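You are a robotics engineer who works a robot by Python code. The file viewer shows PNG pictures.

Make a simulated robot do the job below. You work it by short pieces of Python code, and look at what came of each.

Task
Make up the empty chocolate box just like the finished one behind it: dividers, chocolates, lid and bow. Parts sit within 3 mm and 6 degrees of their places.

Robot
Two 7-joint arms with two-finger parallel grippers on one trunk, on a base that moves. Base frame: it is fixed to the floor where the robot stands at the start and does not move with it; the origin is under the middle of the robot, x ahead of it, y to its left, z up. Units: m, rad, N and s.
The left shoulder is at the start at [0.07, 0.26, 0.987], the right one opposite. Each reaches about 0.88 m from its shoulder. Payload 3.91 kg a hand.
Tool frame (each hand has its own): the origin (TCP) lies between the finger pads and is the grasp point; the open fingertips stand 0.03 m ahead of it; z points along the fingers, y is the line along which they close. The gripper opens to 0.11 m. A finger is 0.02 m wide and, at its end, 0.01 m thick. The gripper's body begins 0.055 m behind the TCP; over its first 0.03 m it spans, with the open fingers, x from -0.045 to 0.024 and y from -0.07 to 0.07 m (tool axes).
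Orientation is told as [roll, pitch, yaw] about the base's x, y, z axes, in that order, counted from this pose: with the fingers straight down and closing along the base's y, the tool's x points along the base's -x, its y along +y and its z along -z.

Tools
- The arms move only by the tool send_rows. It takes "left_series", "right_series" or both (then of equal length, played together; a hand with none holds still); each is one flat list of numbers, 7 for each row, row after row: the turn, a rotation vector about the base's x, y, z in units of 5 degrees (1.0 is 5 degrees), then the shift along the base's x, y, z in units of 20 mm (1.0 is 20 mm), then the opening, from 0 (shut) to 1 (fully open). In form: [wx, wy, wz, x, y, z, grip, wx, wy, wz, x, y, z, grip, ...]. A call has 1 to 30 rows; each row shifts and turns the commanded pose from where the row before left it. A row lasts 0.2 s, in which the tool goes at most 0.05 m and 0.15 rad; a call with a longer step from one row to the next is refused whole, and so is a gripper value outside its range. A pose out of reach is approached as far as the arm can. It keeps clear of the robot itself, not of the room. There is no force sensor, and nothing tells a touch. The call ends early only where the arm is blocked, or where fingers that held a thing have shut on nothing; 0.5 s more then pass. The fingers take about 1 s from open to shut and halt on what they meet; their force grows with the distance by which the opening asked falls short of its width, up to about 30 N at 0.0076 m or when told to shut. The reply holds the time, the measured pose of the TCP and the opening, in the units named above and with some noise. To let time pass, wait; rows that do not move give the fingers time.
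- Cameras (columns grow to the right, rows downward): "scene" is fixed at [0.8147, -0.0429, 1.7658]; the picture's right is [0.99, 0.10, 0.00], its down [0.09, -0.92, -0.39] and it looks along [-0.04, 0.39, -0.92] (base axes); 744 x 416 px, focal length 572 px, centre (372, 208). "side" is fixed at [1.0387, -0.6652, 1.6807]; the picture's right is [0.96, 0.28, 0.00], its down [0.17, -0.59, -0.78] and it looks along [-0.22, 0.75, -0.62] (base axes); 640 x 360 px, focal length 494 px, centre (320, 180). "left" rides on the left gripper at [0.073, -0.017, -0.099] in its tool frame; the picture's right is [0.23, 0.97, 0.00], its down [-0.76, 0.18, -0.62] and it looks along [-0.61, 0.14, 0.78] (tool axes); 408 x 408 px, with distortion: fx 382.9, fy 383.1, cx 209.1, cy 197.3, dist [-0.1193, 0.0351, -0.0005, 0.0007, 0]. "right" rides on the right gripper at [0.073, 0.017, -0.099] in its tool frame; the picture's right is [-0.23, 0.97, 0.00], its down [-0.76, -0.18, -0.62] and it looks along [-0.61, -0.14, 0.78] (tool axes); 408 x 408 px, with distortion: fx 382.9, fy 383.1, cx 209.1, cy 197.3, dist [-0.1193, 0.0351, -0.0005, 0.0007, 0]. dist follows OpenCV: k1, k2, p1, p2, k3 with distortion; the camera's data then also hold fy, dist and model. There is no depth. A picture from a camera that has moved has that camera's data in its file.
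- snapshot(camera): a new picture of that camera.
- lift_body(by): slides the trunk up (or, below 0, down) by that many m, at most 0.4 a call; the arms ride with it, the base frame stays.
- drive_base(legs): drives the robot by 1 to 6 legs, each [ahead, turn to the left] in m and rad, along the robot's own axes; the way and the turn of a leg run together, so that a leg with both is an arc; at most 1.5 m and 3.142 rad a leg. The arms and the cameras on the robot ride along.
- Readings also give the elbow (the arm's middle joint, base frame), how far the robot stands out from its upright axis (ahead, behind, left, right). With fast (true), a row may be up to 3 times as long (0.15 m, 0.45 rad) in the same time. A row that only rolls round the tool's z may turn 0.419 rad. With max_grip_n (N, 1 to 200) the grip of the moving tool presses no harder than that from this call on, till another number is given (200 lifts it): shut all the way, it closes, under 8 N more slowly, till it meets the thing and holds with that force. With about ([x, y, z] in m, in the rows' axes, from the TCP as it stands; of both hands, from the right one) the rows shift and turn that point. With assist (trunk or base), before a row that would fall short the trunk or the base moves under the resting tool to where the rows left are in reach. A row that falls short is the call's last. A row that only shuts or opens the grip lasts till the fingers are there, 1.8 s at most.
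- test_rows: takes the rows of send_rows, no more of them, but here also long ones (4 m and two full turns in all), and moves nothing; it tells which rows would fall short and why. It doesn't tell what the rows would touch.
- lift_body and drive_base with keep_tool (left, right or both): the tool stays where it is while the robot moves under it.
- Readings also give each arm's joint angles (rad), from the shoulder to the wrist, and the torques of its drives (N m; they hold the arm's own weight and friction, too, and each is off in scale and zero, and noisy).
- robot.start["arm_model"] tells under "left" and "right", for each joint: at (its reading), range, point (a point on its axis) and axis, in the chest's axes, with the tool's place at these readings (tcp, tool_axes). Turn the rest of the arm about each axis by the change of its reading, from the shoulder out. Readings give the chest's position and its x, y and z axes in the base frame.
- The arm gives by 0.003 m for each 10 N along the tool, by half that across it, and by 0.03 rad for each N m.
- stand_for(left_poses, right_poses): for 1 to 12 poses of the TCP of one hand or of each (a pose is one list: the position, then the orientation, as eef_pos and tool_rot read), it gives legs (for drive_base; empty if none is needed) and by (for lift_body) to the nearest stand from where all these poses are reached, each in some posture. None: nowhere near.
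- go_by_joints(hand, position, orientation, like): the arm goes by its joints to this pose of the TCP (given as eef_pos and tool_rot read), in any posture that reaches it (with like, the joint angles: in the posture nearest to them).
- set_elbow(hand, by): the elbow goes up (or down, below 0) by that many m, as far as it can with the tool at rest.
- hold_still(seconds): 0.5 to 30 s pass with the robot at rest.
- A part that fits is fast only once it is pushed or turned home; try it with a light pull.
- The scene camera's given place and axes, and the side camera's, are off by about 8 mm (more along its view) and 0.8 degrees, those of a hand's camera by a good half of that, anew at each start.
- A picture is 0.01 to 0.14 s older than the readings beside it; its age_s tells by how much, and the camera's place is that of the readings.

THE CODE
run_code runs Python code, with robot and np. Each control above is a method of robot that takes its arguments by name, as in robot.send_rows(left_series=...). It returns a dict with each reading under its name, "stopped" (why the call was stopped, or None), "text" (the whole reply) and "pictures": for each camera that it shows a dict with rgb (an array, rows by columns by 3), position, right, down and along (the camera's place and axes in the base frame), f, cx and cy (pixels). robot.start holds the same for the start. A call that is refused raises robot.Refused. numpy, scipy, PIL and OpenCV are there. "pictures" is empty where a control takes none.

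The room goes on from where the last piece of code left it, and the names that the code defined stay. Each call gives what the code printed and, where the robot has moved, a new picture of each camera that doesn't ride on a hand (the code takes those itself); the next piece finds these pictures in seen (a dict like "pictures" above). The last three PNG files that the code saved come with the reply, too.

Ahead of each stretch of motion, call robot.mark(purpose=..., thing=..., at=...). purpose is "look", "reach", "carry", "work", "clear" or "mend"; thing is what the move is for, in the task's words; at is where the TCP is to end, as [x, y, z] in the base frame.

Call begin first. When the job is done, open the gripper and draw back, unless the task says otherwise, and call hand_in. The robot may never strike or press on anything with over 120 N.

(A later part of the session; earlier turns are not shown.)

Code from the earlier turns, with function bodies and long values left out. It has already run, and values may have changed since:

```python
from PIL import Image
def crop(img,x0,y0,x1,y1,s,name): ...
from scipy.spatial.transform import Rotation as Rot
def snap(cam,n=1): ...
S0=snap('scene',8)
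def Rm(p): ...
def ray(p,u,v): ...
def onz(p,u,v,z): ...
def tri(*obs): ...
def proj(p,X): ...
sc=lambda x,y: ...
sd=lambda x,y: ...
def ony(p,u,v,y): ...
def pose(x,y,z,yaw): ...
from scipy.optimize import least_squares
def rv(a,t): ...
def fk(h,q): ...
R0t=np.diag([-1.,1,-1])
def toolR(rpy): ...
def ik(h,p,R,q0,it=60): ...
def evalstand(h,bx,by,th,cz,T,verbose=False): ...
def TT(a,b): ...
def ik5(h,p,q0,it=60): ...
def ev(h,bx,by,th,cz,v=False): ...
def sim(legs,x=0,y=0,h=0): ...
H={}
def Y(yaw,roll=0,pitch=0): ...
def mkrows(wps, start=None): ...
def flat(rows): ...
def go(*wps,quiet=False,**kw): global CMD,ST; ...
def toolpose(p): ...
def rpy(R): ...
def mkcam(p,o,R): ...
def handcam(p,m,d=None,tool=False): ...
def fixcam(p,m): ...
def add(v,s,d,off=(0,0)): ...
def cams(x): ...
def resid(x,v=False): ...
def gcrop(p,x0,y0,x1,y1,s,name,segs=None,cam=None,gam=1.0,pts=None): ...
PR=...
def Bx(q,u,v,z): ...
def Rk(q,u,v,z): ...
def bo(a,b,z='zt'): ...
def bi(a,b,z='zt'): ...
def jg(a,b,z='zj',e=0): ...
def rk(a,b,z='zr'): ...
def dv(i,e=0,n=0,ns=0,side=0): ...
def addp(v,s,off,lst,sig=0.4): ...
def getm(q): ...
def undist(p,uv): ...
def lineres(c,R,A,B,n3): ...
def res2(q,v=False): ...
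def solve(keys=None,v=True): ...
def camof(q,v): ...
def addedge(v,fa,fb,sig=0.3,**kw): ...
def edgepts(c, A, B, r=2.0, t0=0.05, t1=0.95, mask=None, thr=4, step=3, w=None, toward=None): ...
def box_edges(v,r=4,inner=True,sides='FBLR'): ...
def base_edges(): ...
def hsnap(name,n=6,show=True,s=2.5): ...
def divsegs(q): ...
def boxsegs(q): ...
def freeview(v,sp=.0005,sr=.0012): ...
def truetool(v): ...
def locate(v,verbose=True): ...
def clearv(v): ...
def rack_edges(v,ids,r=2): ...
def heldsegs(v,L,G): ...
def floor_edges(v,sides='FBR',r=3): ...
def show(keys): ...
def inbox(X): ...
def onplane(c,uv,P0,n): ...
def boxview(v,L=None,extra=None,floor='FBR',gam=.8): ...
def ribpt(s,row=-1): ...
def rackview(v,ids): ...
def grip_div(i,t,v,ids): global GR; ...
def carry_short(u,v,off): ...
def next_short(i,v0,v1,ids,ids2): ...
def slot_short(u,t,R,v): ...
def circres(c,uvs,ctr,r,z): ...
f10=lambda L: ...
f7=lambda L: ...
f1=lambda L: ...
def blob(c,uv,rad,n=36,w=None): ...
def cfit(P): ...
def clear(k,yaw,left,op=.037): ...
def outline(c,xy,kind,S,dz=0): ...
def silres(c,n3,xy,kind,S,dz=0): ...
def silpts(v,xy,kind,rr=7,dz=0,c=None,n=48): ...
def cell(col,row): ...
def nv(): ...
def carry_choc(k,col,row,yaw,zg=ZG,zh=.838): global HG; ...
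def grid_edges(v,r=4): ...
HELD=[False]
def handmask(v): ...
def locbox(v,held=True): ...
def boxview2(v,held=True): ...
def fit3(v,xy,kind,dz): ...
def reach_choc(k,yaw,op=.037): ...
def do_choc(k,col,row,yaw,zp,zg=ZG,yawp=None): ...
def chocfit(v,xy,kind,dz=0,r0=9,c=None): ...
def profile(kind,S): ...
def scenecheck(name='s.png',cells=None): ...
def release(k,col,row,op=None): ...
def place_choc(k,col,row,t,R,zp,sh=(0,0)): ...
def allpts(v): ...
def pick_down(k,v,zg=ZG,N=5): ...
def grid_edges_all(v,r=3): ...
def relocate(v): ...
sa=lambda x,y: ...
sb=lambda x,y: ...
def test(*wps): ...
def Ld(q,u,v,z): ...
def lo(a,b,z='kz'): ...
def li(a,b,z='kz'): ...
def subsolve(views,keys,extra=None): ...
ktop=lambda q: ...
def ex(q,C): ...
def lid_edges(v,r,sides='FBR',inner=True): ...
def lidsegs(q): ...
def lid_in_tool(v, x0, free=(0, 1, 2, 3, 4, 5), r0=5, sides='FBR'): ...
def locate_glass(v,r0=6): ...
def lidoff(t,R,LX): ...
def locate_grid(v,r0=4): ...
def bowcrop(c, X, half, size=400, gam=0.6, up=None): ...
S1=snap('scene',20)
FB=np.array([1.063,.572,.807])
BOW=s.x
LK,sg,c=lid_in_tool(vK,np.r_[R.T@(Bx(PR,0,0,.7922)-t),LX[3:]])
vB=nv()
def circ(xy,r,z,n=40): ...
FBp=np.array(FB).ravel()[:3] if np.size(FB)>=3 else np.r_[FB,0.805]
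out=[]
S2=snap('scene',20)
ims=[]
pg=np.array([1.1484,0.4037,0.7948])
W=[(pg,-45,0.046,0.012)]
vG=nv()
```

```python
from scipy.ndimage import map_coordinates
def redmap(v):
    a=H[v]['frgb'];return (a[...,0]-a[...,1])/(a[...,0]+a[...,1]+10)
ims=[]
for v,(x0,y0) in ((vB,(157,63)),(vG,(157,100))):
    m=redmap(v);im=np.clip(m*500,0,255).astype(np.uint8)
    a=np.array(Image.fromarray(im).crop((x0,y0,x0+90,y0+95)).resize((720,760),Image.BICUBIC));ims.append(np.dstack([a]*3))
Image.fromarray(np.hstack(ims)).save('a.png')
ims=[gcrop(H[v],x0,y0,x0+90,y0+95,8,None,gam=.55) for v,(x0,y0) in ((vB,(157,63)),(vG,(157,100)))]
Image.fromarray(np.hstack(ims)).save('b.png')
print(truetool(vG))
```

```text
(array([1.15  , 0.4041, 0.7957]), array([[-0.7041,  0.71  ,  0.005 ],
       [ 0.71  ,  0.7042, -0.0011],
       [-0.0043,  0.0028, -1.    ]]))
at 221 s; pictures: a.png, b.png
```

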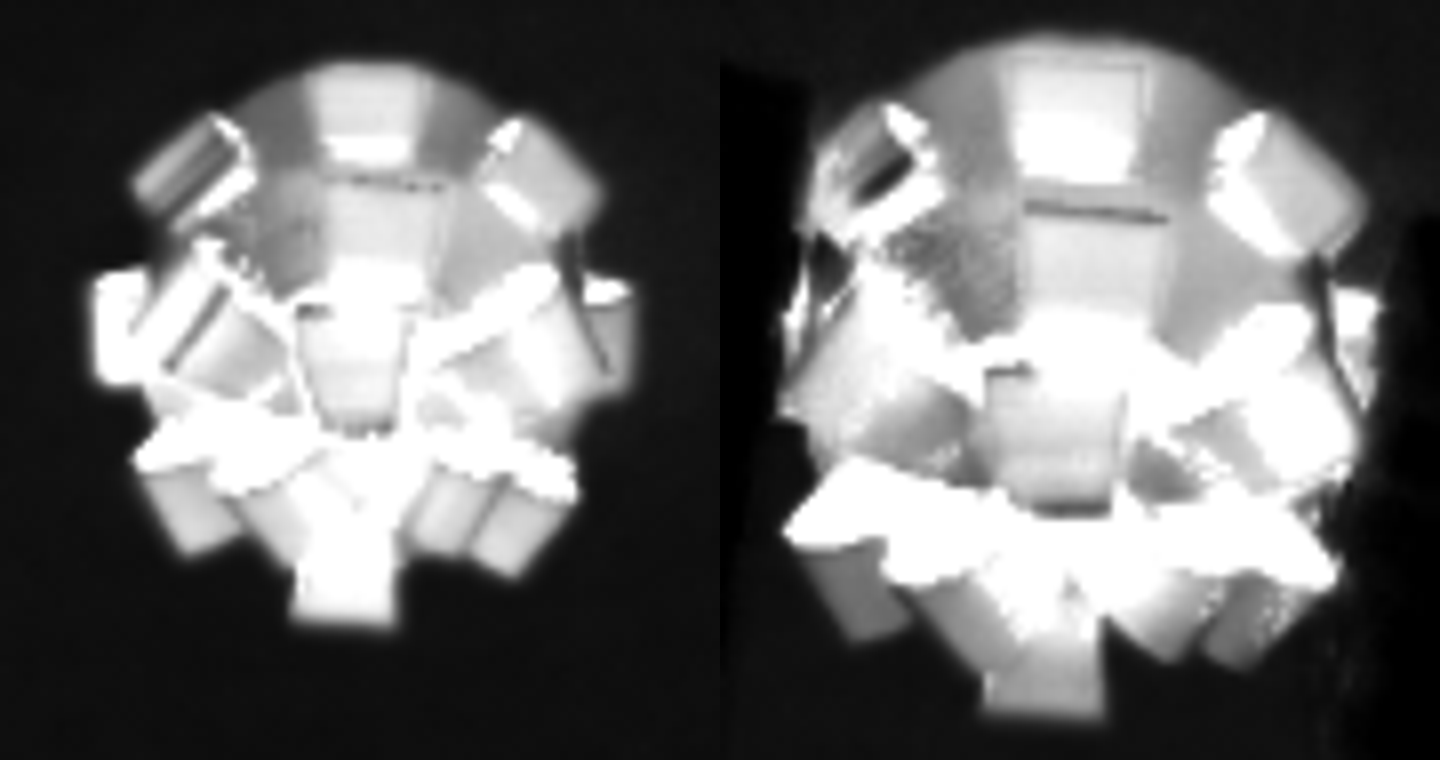

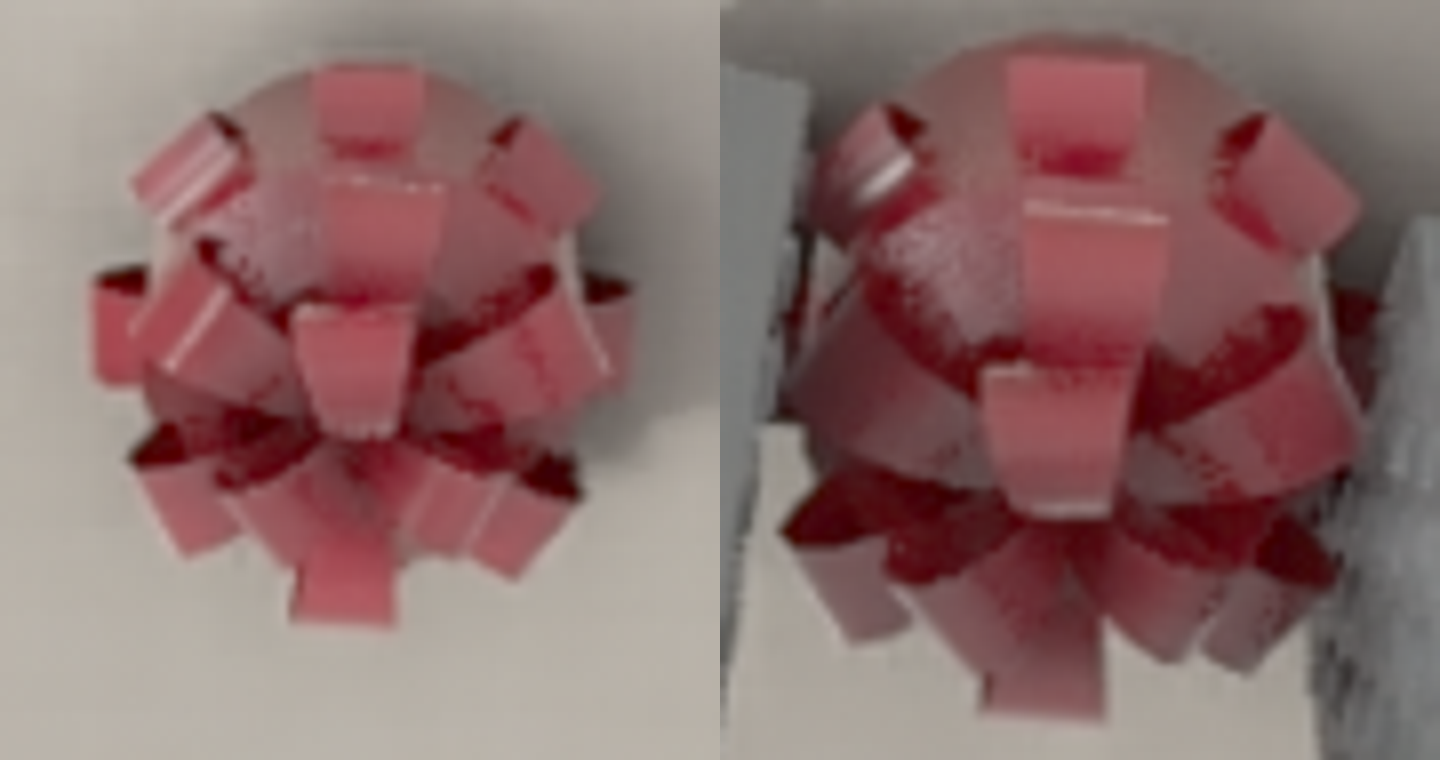

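```python
def raydir(c,u,v): X=onz(c,u,v,0.7);d=X-np.array(c['position']);return d/np.linalg.norm(d)
def fitbow(v,o,arc,side,z,x0):
    c=camof(PR,v);A=np.array(arc)/8+o;S=np.array(side)/8+o;C=np.array(c['position'])
    def f(x):
        r=list(circres(c,A,x[:2],x[2],z))
        for u,w in S:
            d=raydir(c,u,w)[:2];d/=np.linalg.norm(d);q=x[:2]-C[:2];r.append((abs(d[0]*q[1]-d[1]*q[0])-x[2])*1000)
        return np.array(r)
    s=least_squares(f,x0,x_scale=1e-3);t,R=truetool(v);b=R.T@(np.r_[s.x[:2],z]-t)
    print(v,s.x,s.fun.round(2),'in tool mm',(b*1000).round(2));return s.x,b
fitbow(vB,(157,63),[(250,96),(280,77),(305,68),(430,69),(460,84),(490,105)],[(155,245),(152,268),(577,240),(581,275)],PR['z0']+.0003,BOW)
xb,BT=fitbow(vG,(157,100),[(200,88),(240,58),(290,39),(355,31),(420,40),(470,62),(510,93)],[(92,250),(86,330),(603,262),(612,330)],PR['z0']+.0003,BOW)
print(LK)
```

```text
h91 [1.1478 0.4042 0.0121] [-0.1   0.09  0.12  0.13 -0.06 -0.24 -0.02 -0.02  0.08  0.02] in tool mm [ 0.83  0.76 71.2 ]
h92 [1.1492 0.4049 0.012 ] [-0.41 -0.05  0.11  0.21  0.21  0.03 -0.24  0.2  -0.04 -0.01  0.  ] in tool mm [ 1.32 -0.11 35.17]
[ 0.     -0.0003  0.059  -0.0123  0.0013 -0.0103]
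at 221 s; pictures: none, as the robot has not moved
```

```python
ph=np.array([1.0500,0.2394,0.853])
W=[(np.array([1.145,0.398,0.822]),-44,None,0.014),(np.array([1.130,0.372,0.848]),-39,None,0.022),(np.array([1.085,0.297,0.860]),-22,None,0.03),(ph,-10,None,0.018)]
assert test(*W)
robot.mark(purpose='carry',thing='bow',at=[1.0500,0.2394,0.827])
go(*W)
vH=nv();hsnap(vH,show=False);freeview(vH)
gcrop(H[vH],0,0,408,320,2.5,'b.png',gam=0.8)
gcrop(H[vH],140,70,270,200,7,'a.png',gam=0.7)
```

```text
every row is in reach
t 223.7 pos [1.0504, 0.239, 0.8506] err mm [ 0.4 -0.4 -2.4] rot [ -0.23   0.29 -10.31] open 0.0265 q [1.688, 0.932, -1.944, 1.876, -1.288, -0.01, 2.147] tq [19.77, -0.75, 6.15, 0.91, -0.02, -0.04, 0.06] cz 1.1678
h93 settle 1 tool [1.0509 0.2391 0.8528] [ -0.13   0.28 -10.2 ] vs cmd mm [ 0.9 -0.3 -0.2]
at 224 s; pictures: scene, side, b.png, a.png
```

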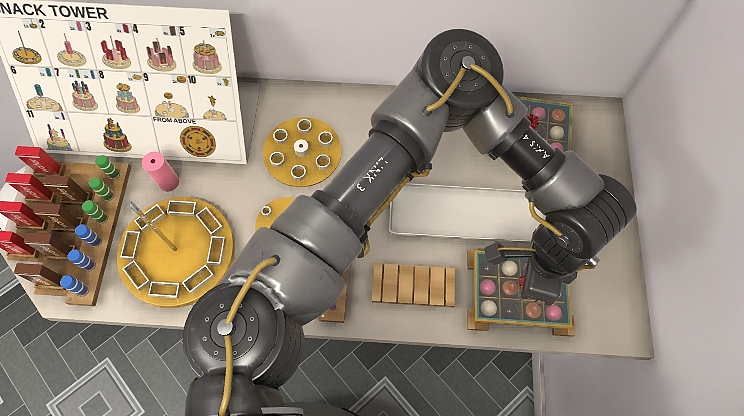

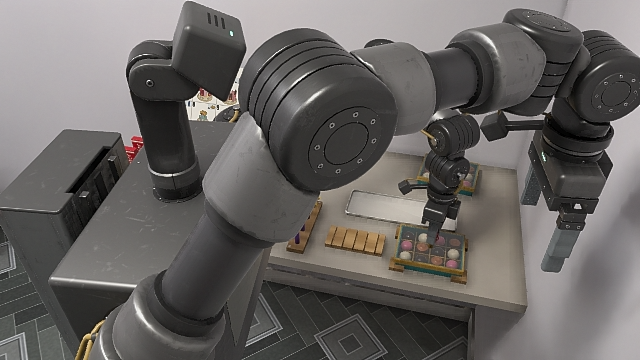

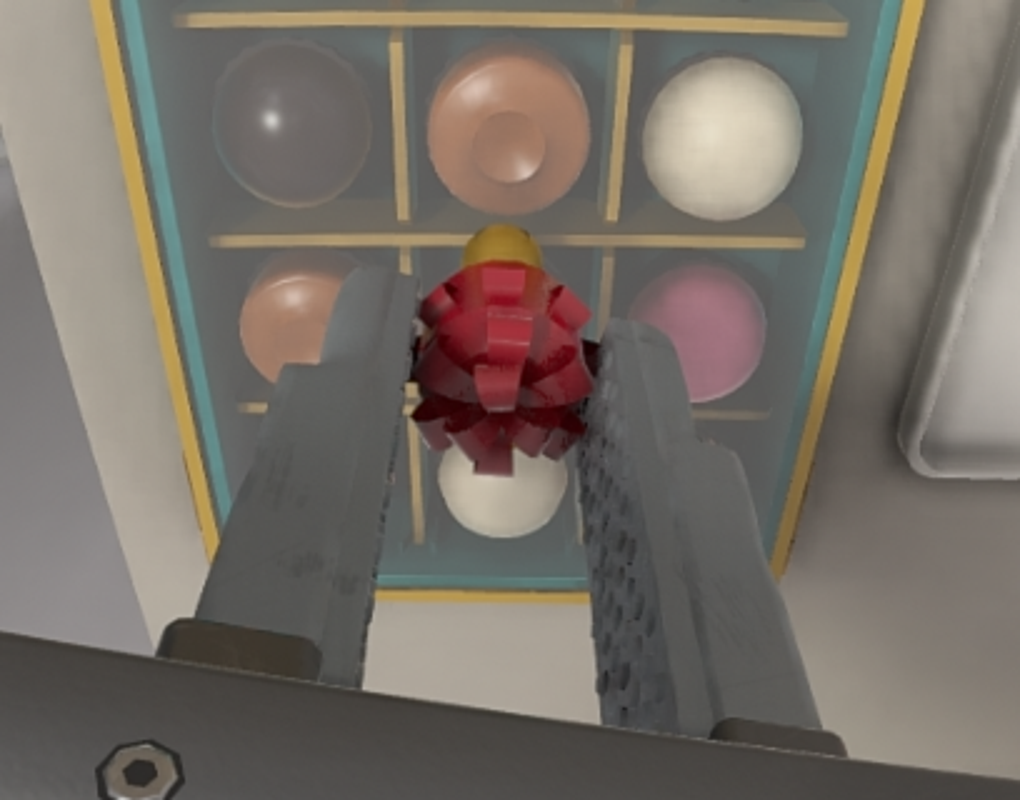

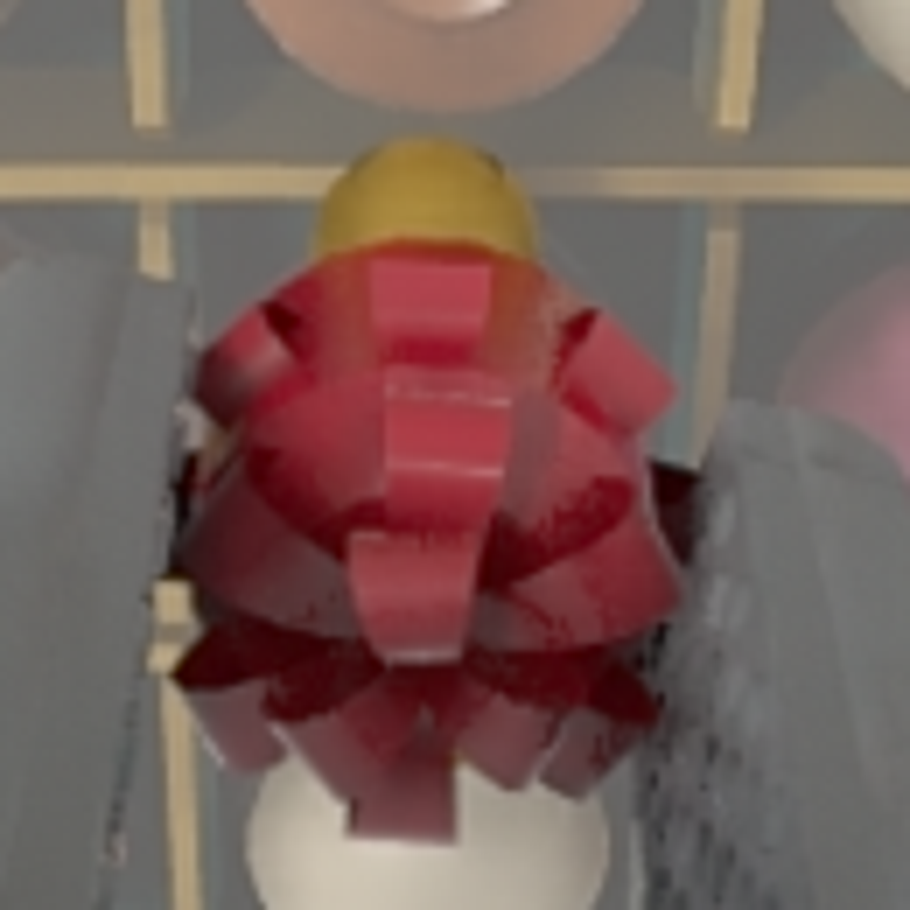

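```python
HELD[0]=True
t,R=truetool(vH);print(t,rpy(R))
K=np.array([1.0498,0.2386,0.7918])
Rl=rv([0,0,1],PR['ba'])
x0=np.r_[R.T@(K-t),Rot.from_matrix(R.T@Rl@R0t.T).as_rotvec()];print(x0)
xl,segs,ct=lid_in_tool(vH,x0,r0=5)
gcrop(H[vH],0,0,408,320,3,'b.png',segs,ct,gam=0.8)
xk,KT=fitbow(vH,(140,70),np.array([(322,205),(345,170),(375,148),(405,139),(430,137),(460,141),(490,153),(515,182),(530,210)])*8/7,np.array([(315,245),(537,245)])*8/7,0.7918,[1.05,.2386,.007])
t2,R2=locate_grid(vH,5);print(t2,rpy(R2));lidoff(t2,R2,xl)
xk,KT=fitbow(vH,(140,70),np.array([(322,205),(345,170),(375,148),(405,139),(430,137),(460,141),(490,153),(515,182),(530,210)])*8/7,np.array([(315,245),(537,245)])*8/7,0.7918,[1.05,.2386,.007])
print('bow bottom',t2+R2@BT,'minus knob mm',((t2+R2@BT)[:2]-xk[:2])*1000)
```

```text
[1.0507 0.239  0.8517] [ -0.1811   0.2855 -10.255 ]
[ 0.0005 -0.0004  0.0599 -0.0026 -0.0053 -0.2126]
lid in tool mm [ 1.27 -0.17 60.37] deg [ -0.4   -0.4  -12.07] [('F', 0, 62, np.float64(-0.04)), ('F', 1, 58, np.float64(0.04)), ('B', 0, 69, np.float64(-0.1)), ('B', 1, 65, np.float64(0.09)), ('R', 0, 23, np.float64(0.23)), ('R', 1, 24, np.float64(-0.26))]
h93 [1.0485 0.239  0.0068] [ 0.01 -0.03 -0.   -0.04 -0.03  0.04  0.15 -0.11 -0.07  0.02  0.05] in tool mm [ 1.85 -0.28 59.91]
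edges [(8, -0.05), (7, 0.03), (4, 0.06), (8, -0.42), (7, -0.37), (5, -0.26), (20, 0.55), (20, -0.71), (6, 1.44), (18, 0.21), (8, 0.05), (7, 0.1), (4, 0.06), (8, -0.42), (7, -0.24), (6, -0.12), (20, 0.23), (20, -0.82), (9, 1.41), (18, 0.05), (55, 0.05), (21, -0.19), (52, 0.02)]
h93 true tool [1.0513 0.2382 0.8522] [ -0.17   0.24 -10.25] vs cmd [ 1.3 -1.2 -0.8] vs prior [ 0.7 -0.8  0.5  0.  -0.7  0.1]
[1.0513 0.2382 0.8522] [ -0.1718   0.2444 -10.252 ]
lid in box mm [ -0.26  -0.66 791.87] deg [ 0.24 -0.17 -0.11]
h93 [1.0494 0.2382 0.0068] [ 0.01 -0.03 -0.   -0.04 -0.03  0.04  0.15 -0.11 -0.07  0.02  0.05] in tool mm [ 1.61 -0.23 60.44]
bow bottom [1.0498 0.2383 0.8171] minus knob mm [0.4242 0.1226]
at 224 s; pictures: b.png
```

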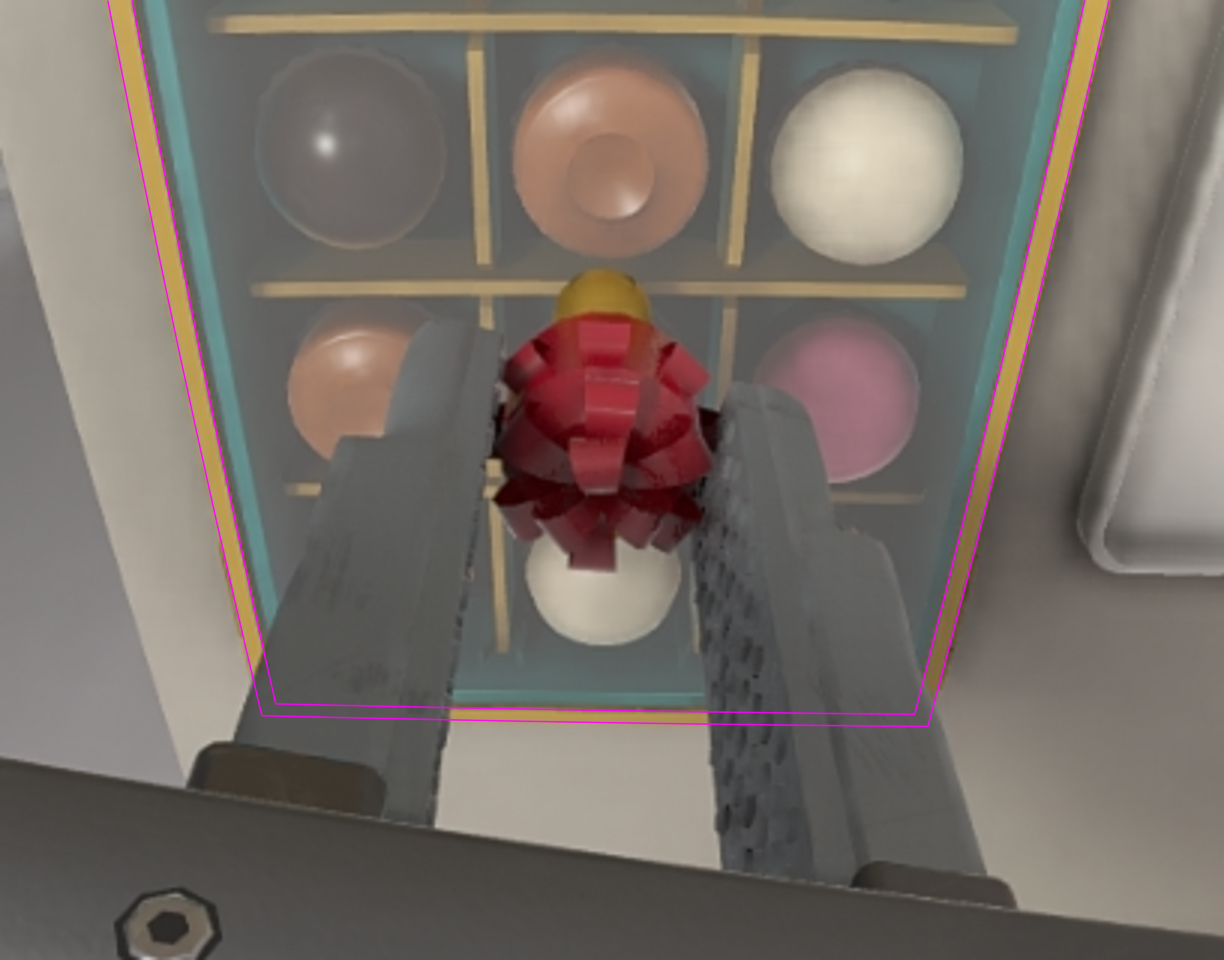

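```python
p1=np.array([1.0497,0.2393,0.837])
W=[(p1,-10,None,0.005)]
assert test(*W)
robot.mark(purpose='carry',thing='bow',at=[1.0497,0.2393,0.828])
go(*W)
def look(show='a.png'):
    v=nv();hsnap(v,show=False);freeview(v)
    t,R=truetool(v);x0=np.r_[R.T@(K+[-.0007,.0005,0]-t),Rot.from_matrix(R.T@Rl@R0t.T).as_rotvec()]
    xl,segs,ct=lid_in_tool(v,x0,r0=5)
    PR[f'{v}_0']+=.0006;PR[f'{v}_1']-=.0008;PR[f'{v}_2']+=.0005
    t2,R2=locate_grid(v,5);lidoff(t2,R2,xl)
    print('bow bottom (if no slip) in box mm',(inbox(t2+R2@BT)*1000).round(2))
    if show: gcrop(H[v],140,70,270,200,7,show,gam=0.7)
    return v
vI=look()
```

```text
every row is in reach
t 224.8 pos [1.0503, 0.2392, 0.8361] err mm [ 0.6 -0.1 -0.9] rot [ -0.11   0.29 -10.31] open 0.0265 q [1.653, 0.929, -1.948, 1.859, -1.262, -0.037, 2.131] tq [18.94, -1.09, 6.39, 1.3, 0.13, -0.11, 0.07] cz 1.1678
h94 settle 1 tool [1.0504 0.2385 0.8364] [ -0.11   0.36 -10.2 ] vs cmd mm [ 0.7 -0.8 -0.6]
lid in tool mm [ 0.54 -0.12 44.82] deg [ -0.02  -0.38 -11.99] [('F', 0, 67, np.float64(-0.02)), ('F', 1, 63, np.float64(0.01)), ('B', 0, 74, np.float64(-0.03)), ('B', 1, 70, np.float64(0.04)), ('R', 0, 25, np.float64(0.14)), ('R', 1, 25, np.float64(-0.13))]
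edges [(9, -0.09), (8, -0.12), (4, 0.16), (9, -0.45), (8, -0.45), (20, 0.43), (22, -0.65), (16, 0.45), (3, 0.23), (9, 0.07), (8, 0.19), (5, 0.16), (4, 0.21), (9, -0.33), (8, -0.24), (21, 0.49), (22, -0.75), (14, -0.11), (6, 0.5), (63, -0.0), (22, -0.05), (59, 0.06)]
h94 true tool [1.0513 0.2392 0.8367] [ -0.11   0.32 -10.21] vs cmd [ 1.6 -0.1 -0.3] vs prior [0.9 0.4 0.5 0.  0.  0.8]
lid in box mm [  0.51   0.32 791.91] deg [-0.05 -0.05 -0.14]
bow bottom (if no slip) in box mm [ -0.2    0.49 801.56]
at 225 s; pictures: scene, side, a.png
```

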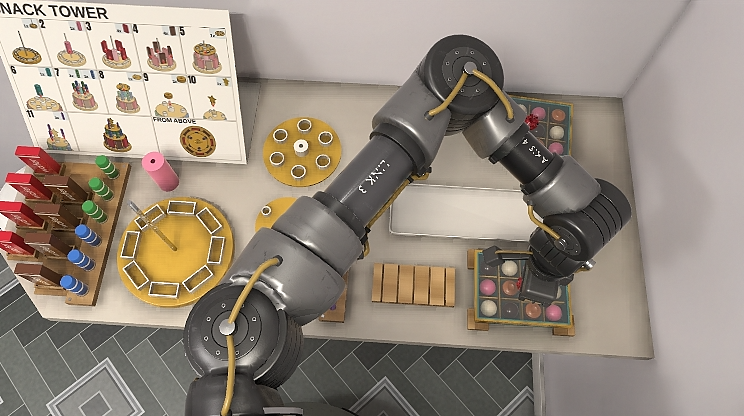

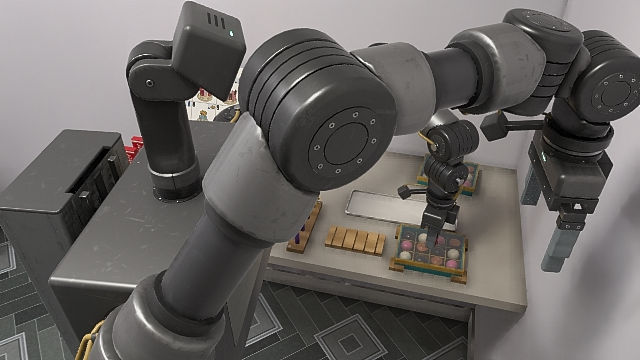

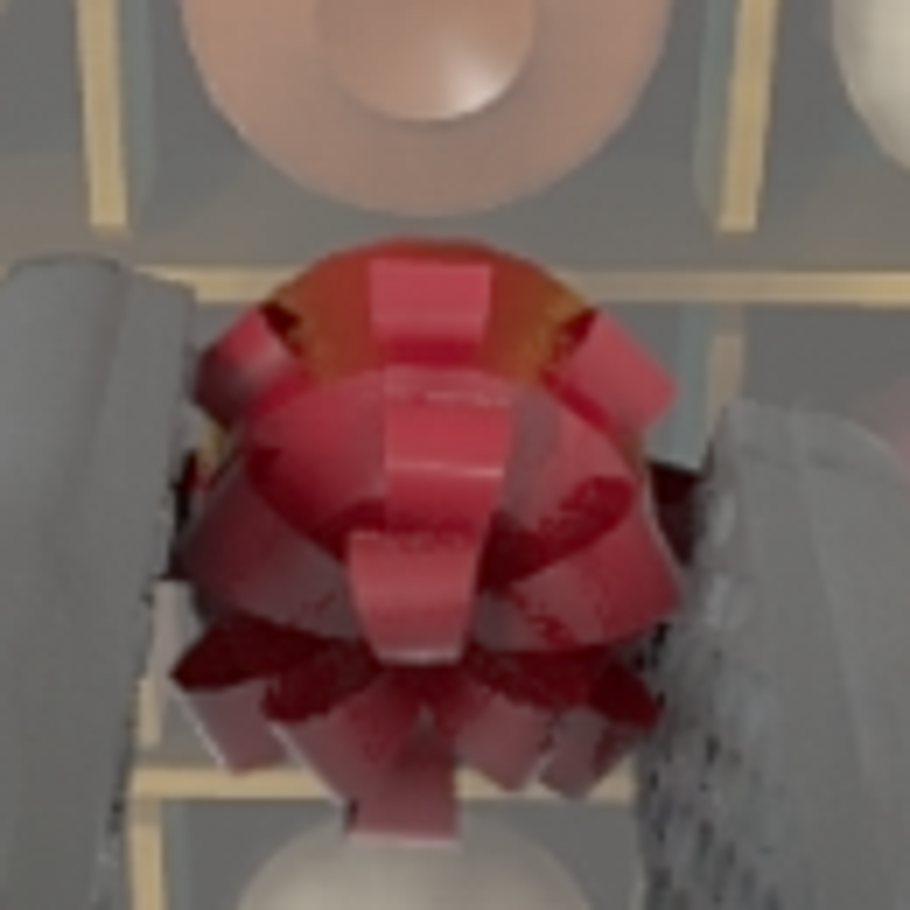

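```python
p2=np.array([1.0500,0.2393,0.8225])
W=[(p2,-10,None,0.004)]
assert test(*W)
robot.mark(purpose='work',thing='bow',at=[1.0500,0.2393,0.827])
go(*W,max_grip_n=25)
vJ=look()
```

```text
every row is in reach
t 225.8 pos [1.05, 0.24, 0.8275] err mm [0.  0.7 5. ] rot [  0.23  -0.34 -10.31] open 0.0264 q [1.63, 0.929, -1.948, 1.852, -1.243, -0.059, 2.124] tq [12.81, -1.84, 3.27, 1.18, 0.78, 0.16, 0.06] cz 1.1675
h95 settle 1 tool [1.05   0.2389 0.8283] [  0.23  -0.27 -10.15] vs cmd mm [-0.  -0.4  5.8]
lid in tool mm [ 0.33  0.03 37.5 ] deg [ -0.1    0.29 -12.01] [('F', 0, 70, np.float64(-0.03)), ('F', 1, 66, np.float64(0.02)), ('B', 0, 78, np.float64(-0.02)), ('B', 1, 74, np.float64(0.04)), ('R', 0, 19, np.float64(0.16)), ('R', 1, 26, np.float64(-0.13))]
edges [(9, -0.07), (4, 0.08), (4, 0.18), (9, -0.48), (8, -0.39), (23, 0.69), (23, -0.51), (7, -0.06), (6, 0.3), (9, 0.1), (5, 0.23), (5, 0.12), (4, 0.2), (3, -0.24), (9, -0.26), (8, -0.21), (23, 0.48), (23, -0.58), (6, 0.11), (7, 0.08), (65, 0.01), (22, -0.06), (54, 0.03)]
h95 true tool [1.0513 0.2386 0.8294] [  0.23  -0.31 -10.2 ] vs cmd [ 1.3 -0.7  6.9] vs prior [ 1.3 -0.9  1.5 -0.  -0.1  0.5]
lid in box mm [  1.19  -0.12 791.92] deg [ 0.29 -0.08 -0.11]
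bow bottom (if no slip) in box mm [  0.17  -0.06 794.24]
at 226 s; pictures: scene, side, a.png
```

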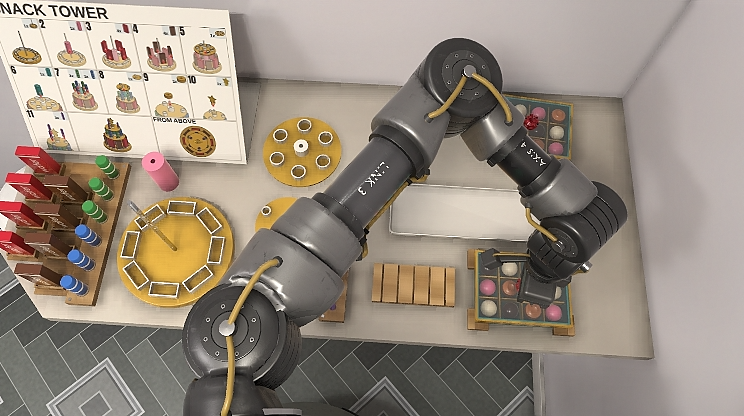

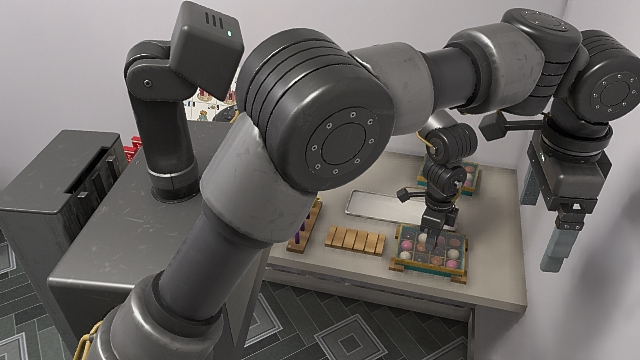

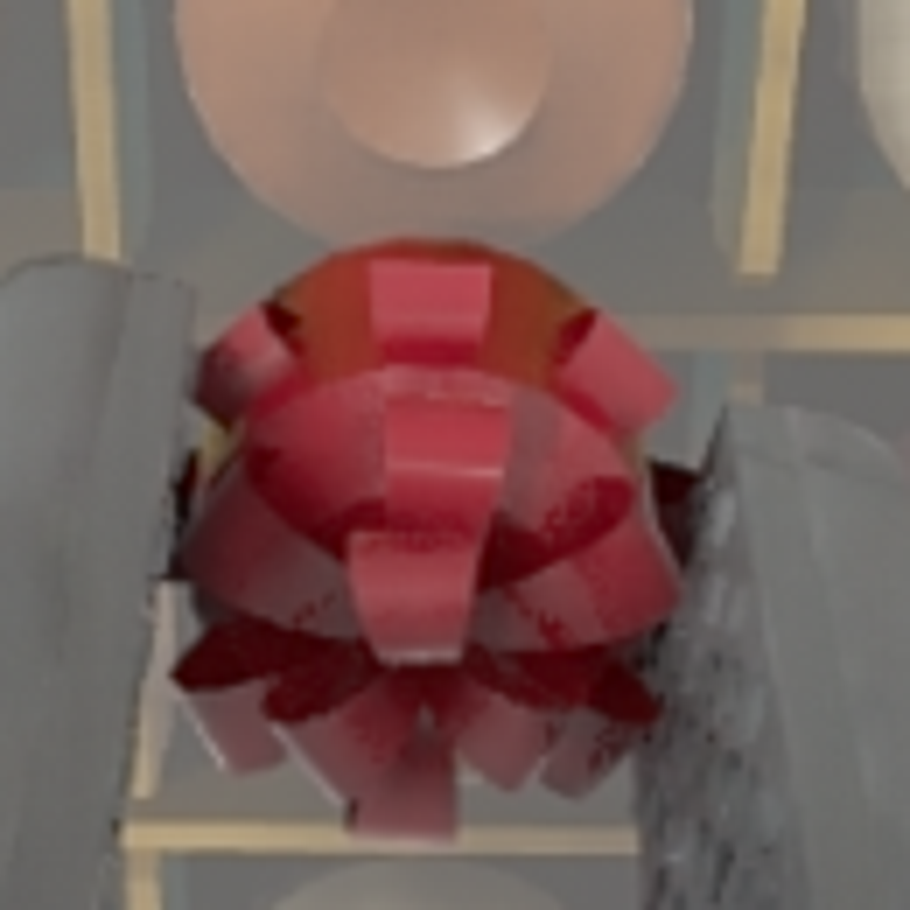

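```python
p3=np.array([1.0503,0.2393,0.8180])
W=[(p3,-10,None,0.003)]
assert test(*W)
robot.mark(purpose='work',thing='bow',at=[1.0503,0.2393,0.827])
go(*W,max_grip_n=30)
vK=look()
```

```text
every row is in reach
t 226.7 pos [1.0493, 0.2389, 0.8275] err mm [-1.  -0.4  9.5] rot [  0.29   0.   -10.26] open 0.0264 q [1.627, 0.922, -1.948, 1.843, -1.244, -0.059, 2.122] tq [10.18, -2.39, 1.71, 1.54, 1.22, 0.09, 0.07] cz 1.1672
h96 settle 1 tool [1.051  0.2398 0.8275] [  0.38  -0.1  -10.23] vs cmd mm [0.7 0.5 9.5]
lid in tool mm [ 0.5  -0.01 35.95] deg [ -0.01   0.05 -12.04] [('F', 0, 71, np.float64(-0.04)), ('F', 1, 66, np.float64(0.03)), ('B', 0, 79, np.float64(-0.02)), ('B', 1, 74, np.float64(0.03)), ('R', 0, 13, np.float64(0.09)), ('R', 1, 24, np.float64(-0.08))]
edges [(9, -0.08), (3, -0.13), (4, 0.23), (3, -0.68), (9, -0.48), (8, -0.36), (24, 0.41), (23, -0.49), (8, 0.33), (7, 0.27), (9, 0.1), (4, 0.33), (5, 0.11), (4, 0.16), (3, -0.4), (9, -0.19), (8, -0.12), (23, 0.64), (23, -0.76), (7, 0.57), (66, 0.03), (23, -0.09), (57, 0.04)]
h96 true tool [1.0516 0.2384 0.8278] [  0.35  -0.05 -10.23] vs cmd [ 1.3 -0.9  9.8] vs prior [ 1.4 -1.   0.3  0.2 -0.1  0.3]
lid in box mm [  1.2   -0.22 791.86] deg [ 0.34 -0.08 -0.11]
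bow bottom (if no slip) in box mm [  0.37  -0.15 792.64]
at 227 s; pictures: scene, side, a.png
```

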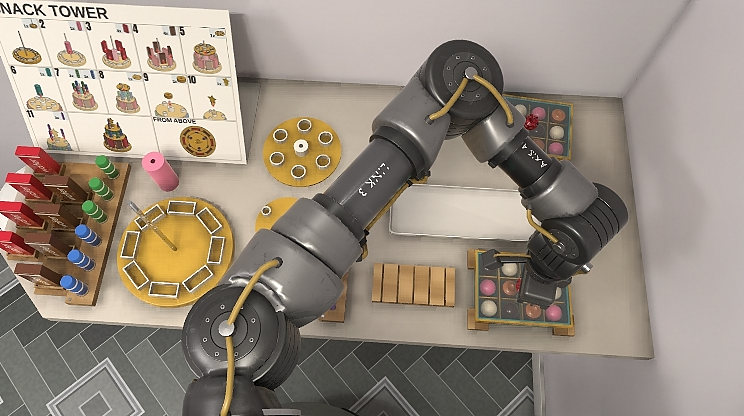

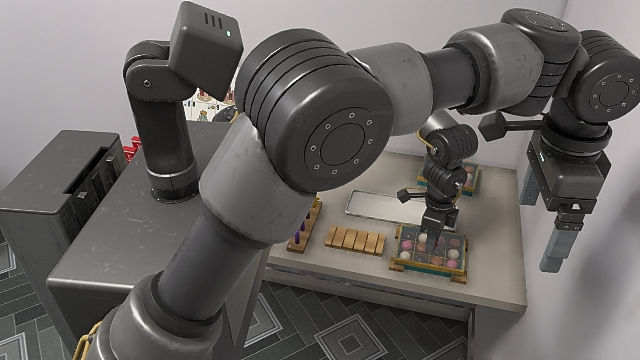

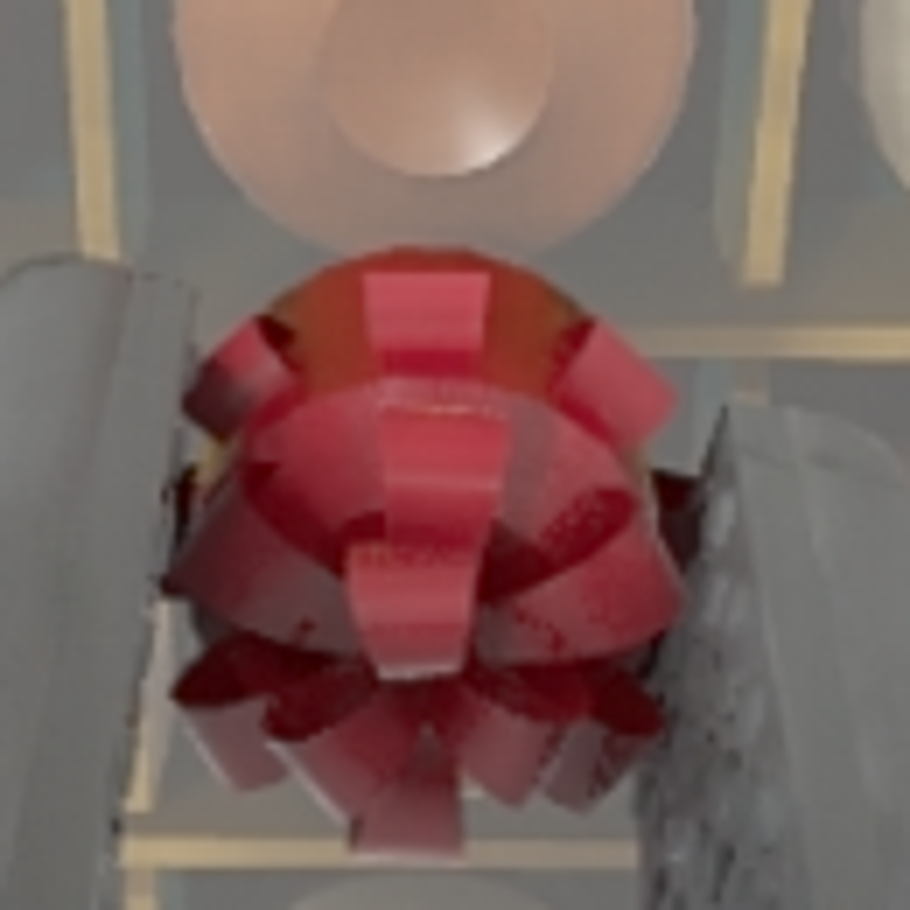

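```python
p4=np.array([1.0500,0.2393,0.8320])
W=[(p4,-10,None,0.005)]
assert test(*W)
robot.mark(purpose='work',thing='bow',at=p4.tolist())
go(*W,max_grip_n=20)
vL=look()
gcrop(H[vL],0,0,408,320,2.5,'b.png',gam=0.8)
```

```text
every row is in reach
t 227.7 pos [1.0517, 0.2397, 0.8315] err mm [ 1.7  0.4 -0.5] rot [  0.29   0.   -10.26] open 0.0265 q [1.642, 0.923, -1.969, 1.857, -1.236, -0.058, 2.135] tq [19.76, -1.1, 6.36, 1.15, -0.02, 0.01, 0.11] cz 1.1708
h97 settle 1 tool [1.0508 0.2387 0.8317] [  0.33   0.08 -10.25] vs cmd mm [ 0.8 -0.6 -0.3]
lid in tool mm [ 7.04 -1.33 35.79] deg [  0.26   0.27 -12.13] [('F', 0, 75, np.float64(-0.04)), ('F', 1, 70, np.float64(0.06)), ('B', 0, 84, np.float64(-0.01)), ('B', 1, 78, np.float64(0.0)), ('R', 1, 25, np.float64(-0.01))]
edges [(9, 0.27), (5, 0.1), (4, 0.36), (9, -0.28), (8, -0.11), (23, 0.45), (23, -0.67), (5, -0.22), (6, 0.44), (9, 0.49), (6, 0.46), (5, 0.39), (4, 0.36), (9, -0.09), (8, -0.1), (23, 0.24), (22, -0.56), (7, 0.11), (7, 0.1), (63, -0.09), (23, 0.05), (61, 0.03)]
h97 true tool [1.0512 0.2385 0.8318] [  0.3    0.06 -10.24] vs cmd [ 1.2 -0.8 -0.2] vs prior [-0.1 -0.8  0.2 -0.1  0.3  0.3]
lid in box mm [ -5.98  -0.06 795.96] deg [ 0.08  0.29 -0.03]
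bow bottom (if no slip) in box mm [ -0.13  -0.08 796.58]
at 228 s; pictures: scene, side, a.png, b.png
```

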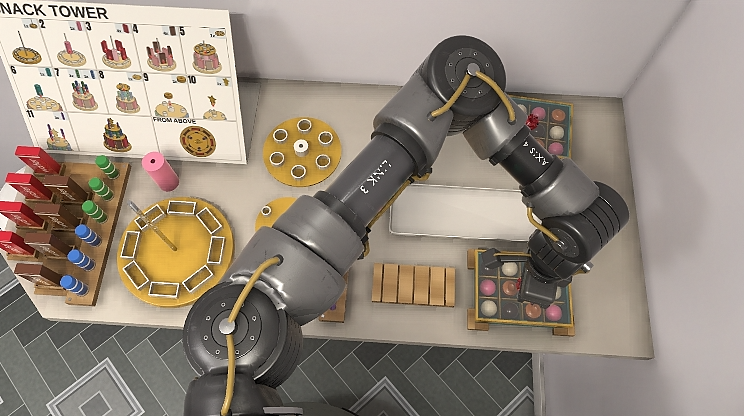

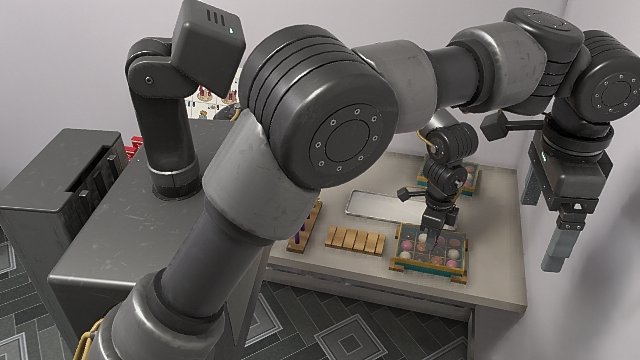

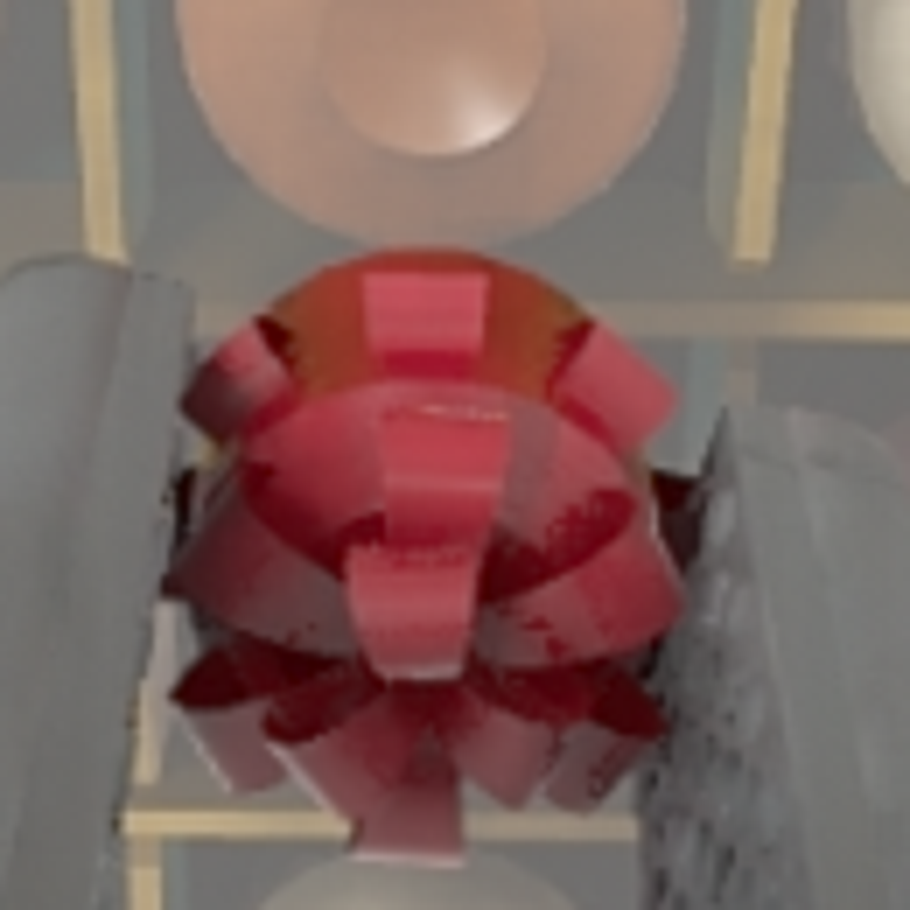

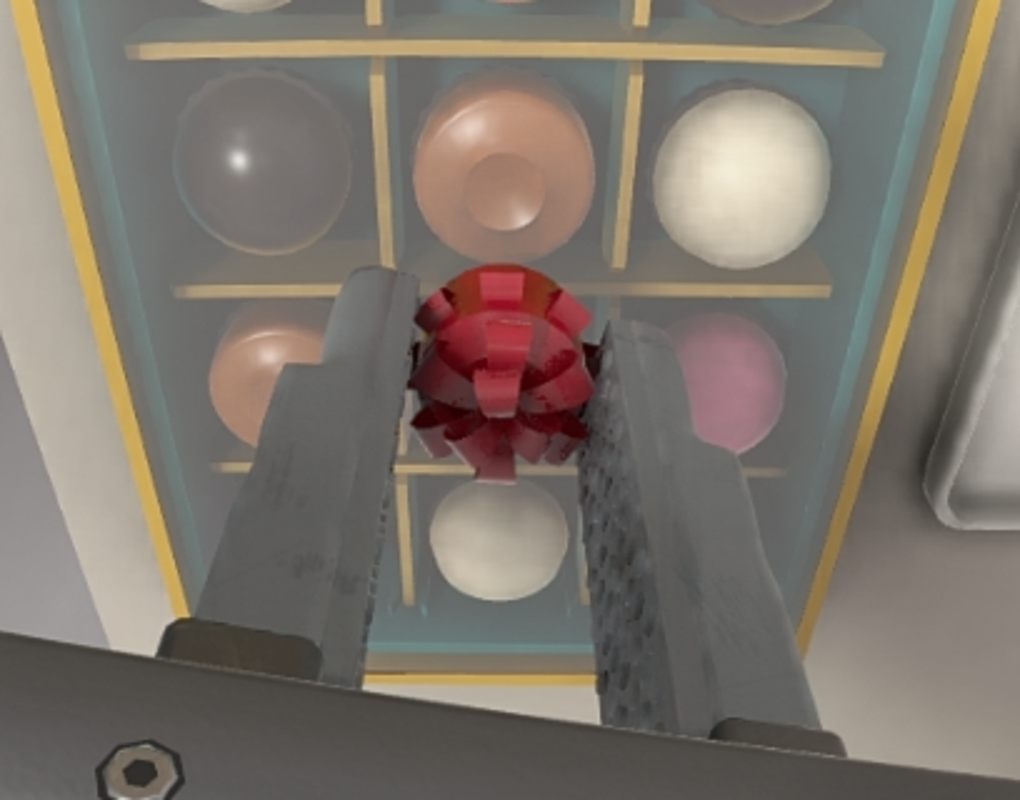

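```python
p5=np.array([1.0495,0.2393,0.8255])
W=[(p5,-10,None,0.003)]
assert test(*W)
robot.mark(purpose='work',thing='lid',at=[1.0495,0.2393,0.8275])
go(*W)
vM=look(None)
gcrop(H[vM],0,0,408,320,2.5,'b.png',gam=0.8)
```

```text
every row is in reach
t 228.8 pos [1.0503, 0.2385, 0.8271] err mm [ 0.8 -0.8  1.6] rot [  0.4   -0.11 -10.37] open 0.0265 q [1.632, 0.922, -1.969, 1.854, -1.229, -0.066, 2.131] tq [17.53, -0.09, 5.24, 0.97, 0.32, 0.0, 0.05] cz 1.1711
h98 settle 1 tool [1.0501 0.2388 0.8278] [  0.36  -0.05 -10.31] vs cmd mm [ 0.6 -0.5  2.3]
lid in tool mm [ 0.57 -0.07 35.83] deg [  0.06   0.1  -12.14] [('F', 0, 71, np.float64(-0.01)), ('F', 1, 66, np.float64(0.0)), ('B', 0, 79, np.float64(-0.01)), ('B', 1, 74, np.float64(0.02)), ('R', 0, 13, np.float64(0.18)), ('R', 1, 24, np.float64(-0.16))]
edges [(3, -0.21), (9, -0.13), (4, 0.19), (5, -0.67), (9, -0.54), (8, -0.35), (23, 0.45), (23, -0.73), (7, 0.21), (3, 0.03), (9, 0.11), (5, 0.19), (4, 0.14), (5, -0.34), (9, -0.26), (8, -0.21), (23, 0.32), (23, -0.8), (7, 0.2), (66, -0.02), (23, 0.07), (60, 0.13)]
h98 true tool [1.0504 0.2385 0.8277] [  0.39  -0.04 -10.25] vs cmd [ 0.9 -0.8  2.2] vs prior [ 0.3 -0.1  0.3  0.3  0.7  1.6]
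lid in box mm [ -0.06  -0.09 791.92] deg [ 0.33 -0.01 -0.03]
bow bottom (if no slip) in box mm [ -0.8    0.02 792.57]
at 229 s; pictures: scene, side, b.png
```

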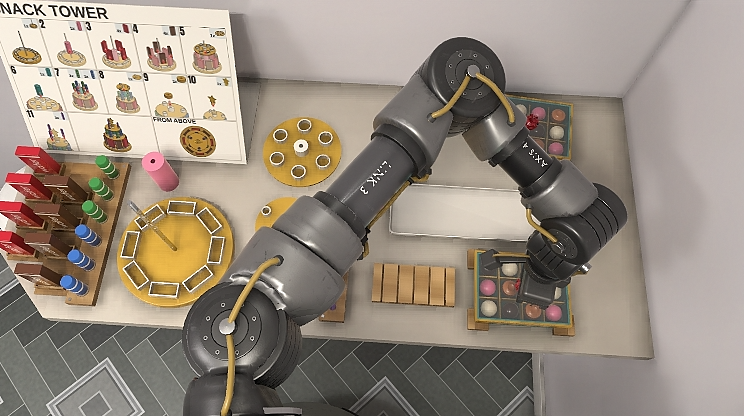

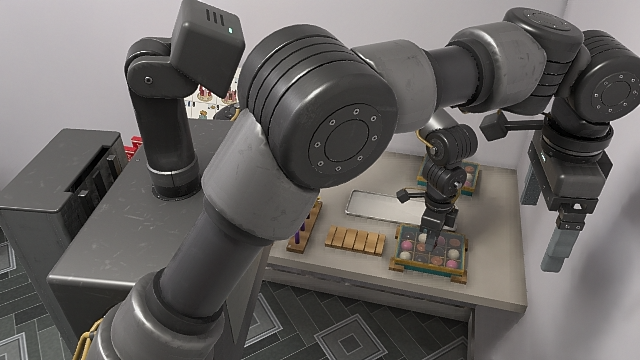

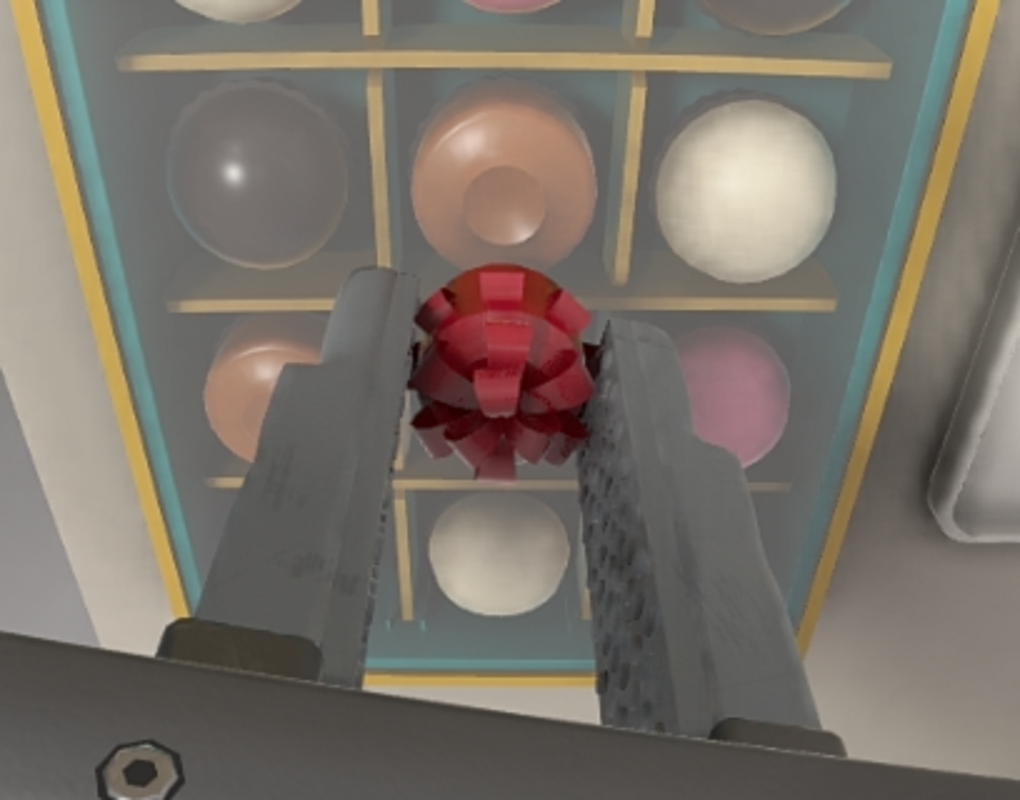

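```python
pe=np.array([0.985,0.250,0.945])
W0=[(None,None,0.05,0.02)]
W=[(np.array([1.047,0.2397,0.870]),-10,0.07,0.016),(pe,-10,0.11,0.025)]
assert test(*(W0+W))
robot.mark(purpose='clear',thing='bow',at=pe.tolist())
go(*(W0+W))
vN=nv();hsnap(vN,show=False);freeview(vN)
gcrop(H[vN],40,0,370,300,3.2,'a.png',gam=0.8)
S3=snap('scene',16);D3=snap('side',16)
crop(S3['rgb'],430,80,630,345,4,'b.png')
crop(D3['rgb'],360,140,520,295,6,'c.png')
```

```text
every row is in reach
t 231.4 pos [0.9857, 0.2509, 0.9448] err mm [ 0.7  0.9 -0.2] rot [ 0.06  0.06 -9.74] open 0.1095 q [2.096, 1.068, -2.143, 2.173, -1.351, 0.143, 2.276] tq [14.72, -6.53, 6.31, -0.61, 0.04, 0.09, 0.05] cz 1.1693
h99 settle 1 tool [0.9855 0.2495 0.9444] [ 0.15  0.02 -9.83] vs cmd mm [ 0.5 -0.5 -0.6]
at 231 s; pictures: scene, side, a.png, b.png, c.png
```

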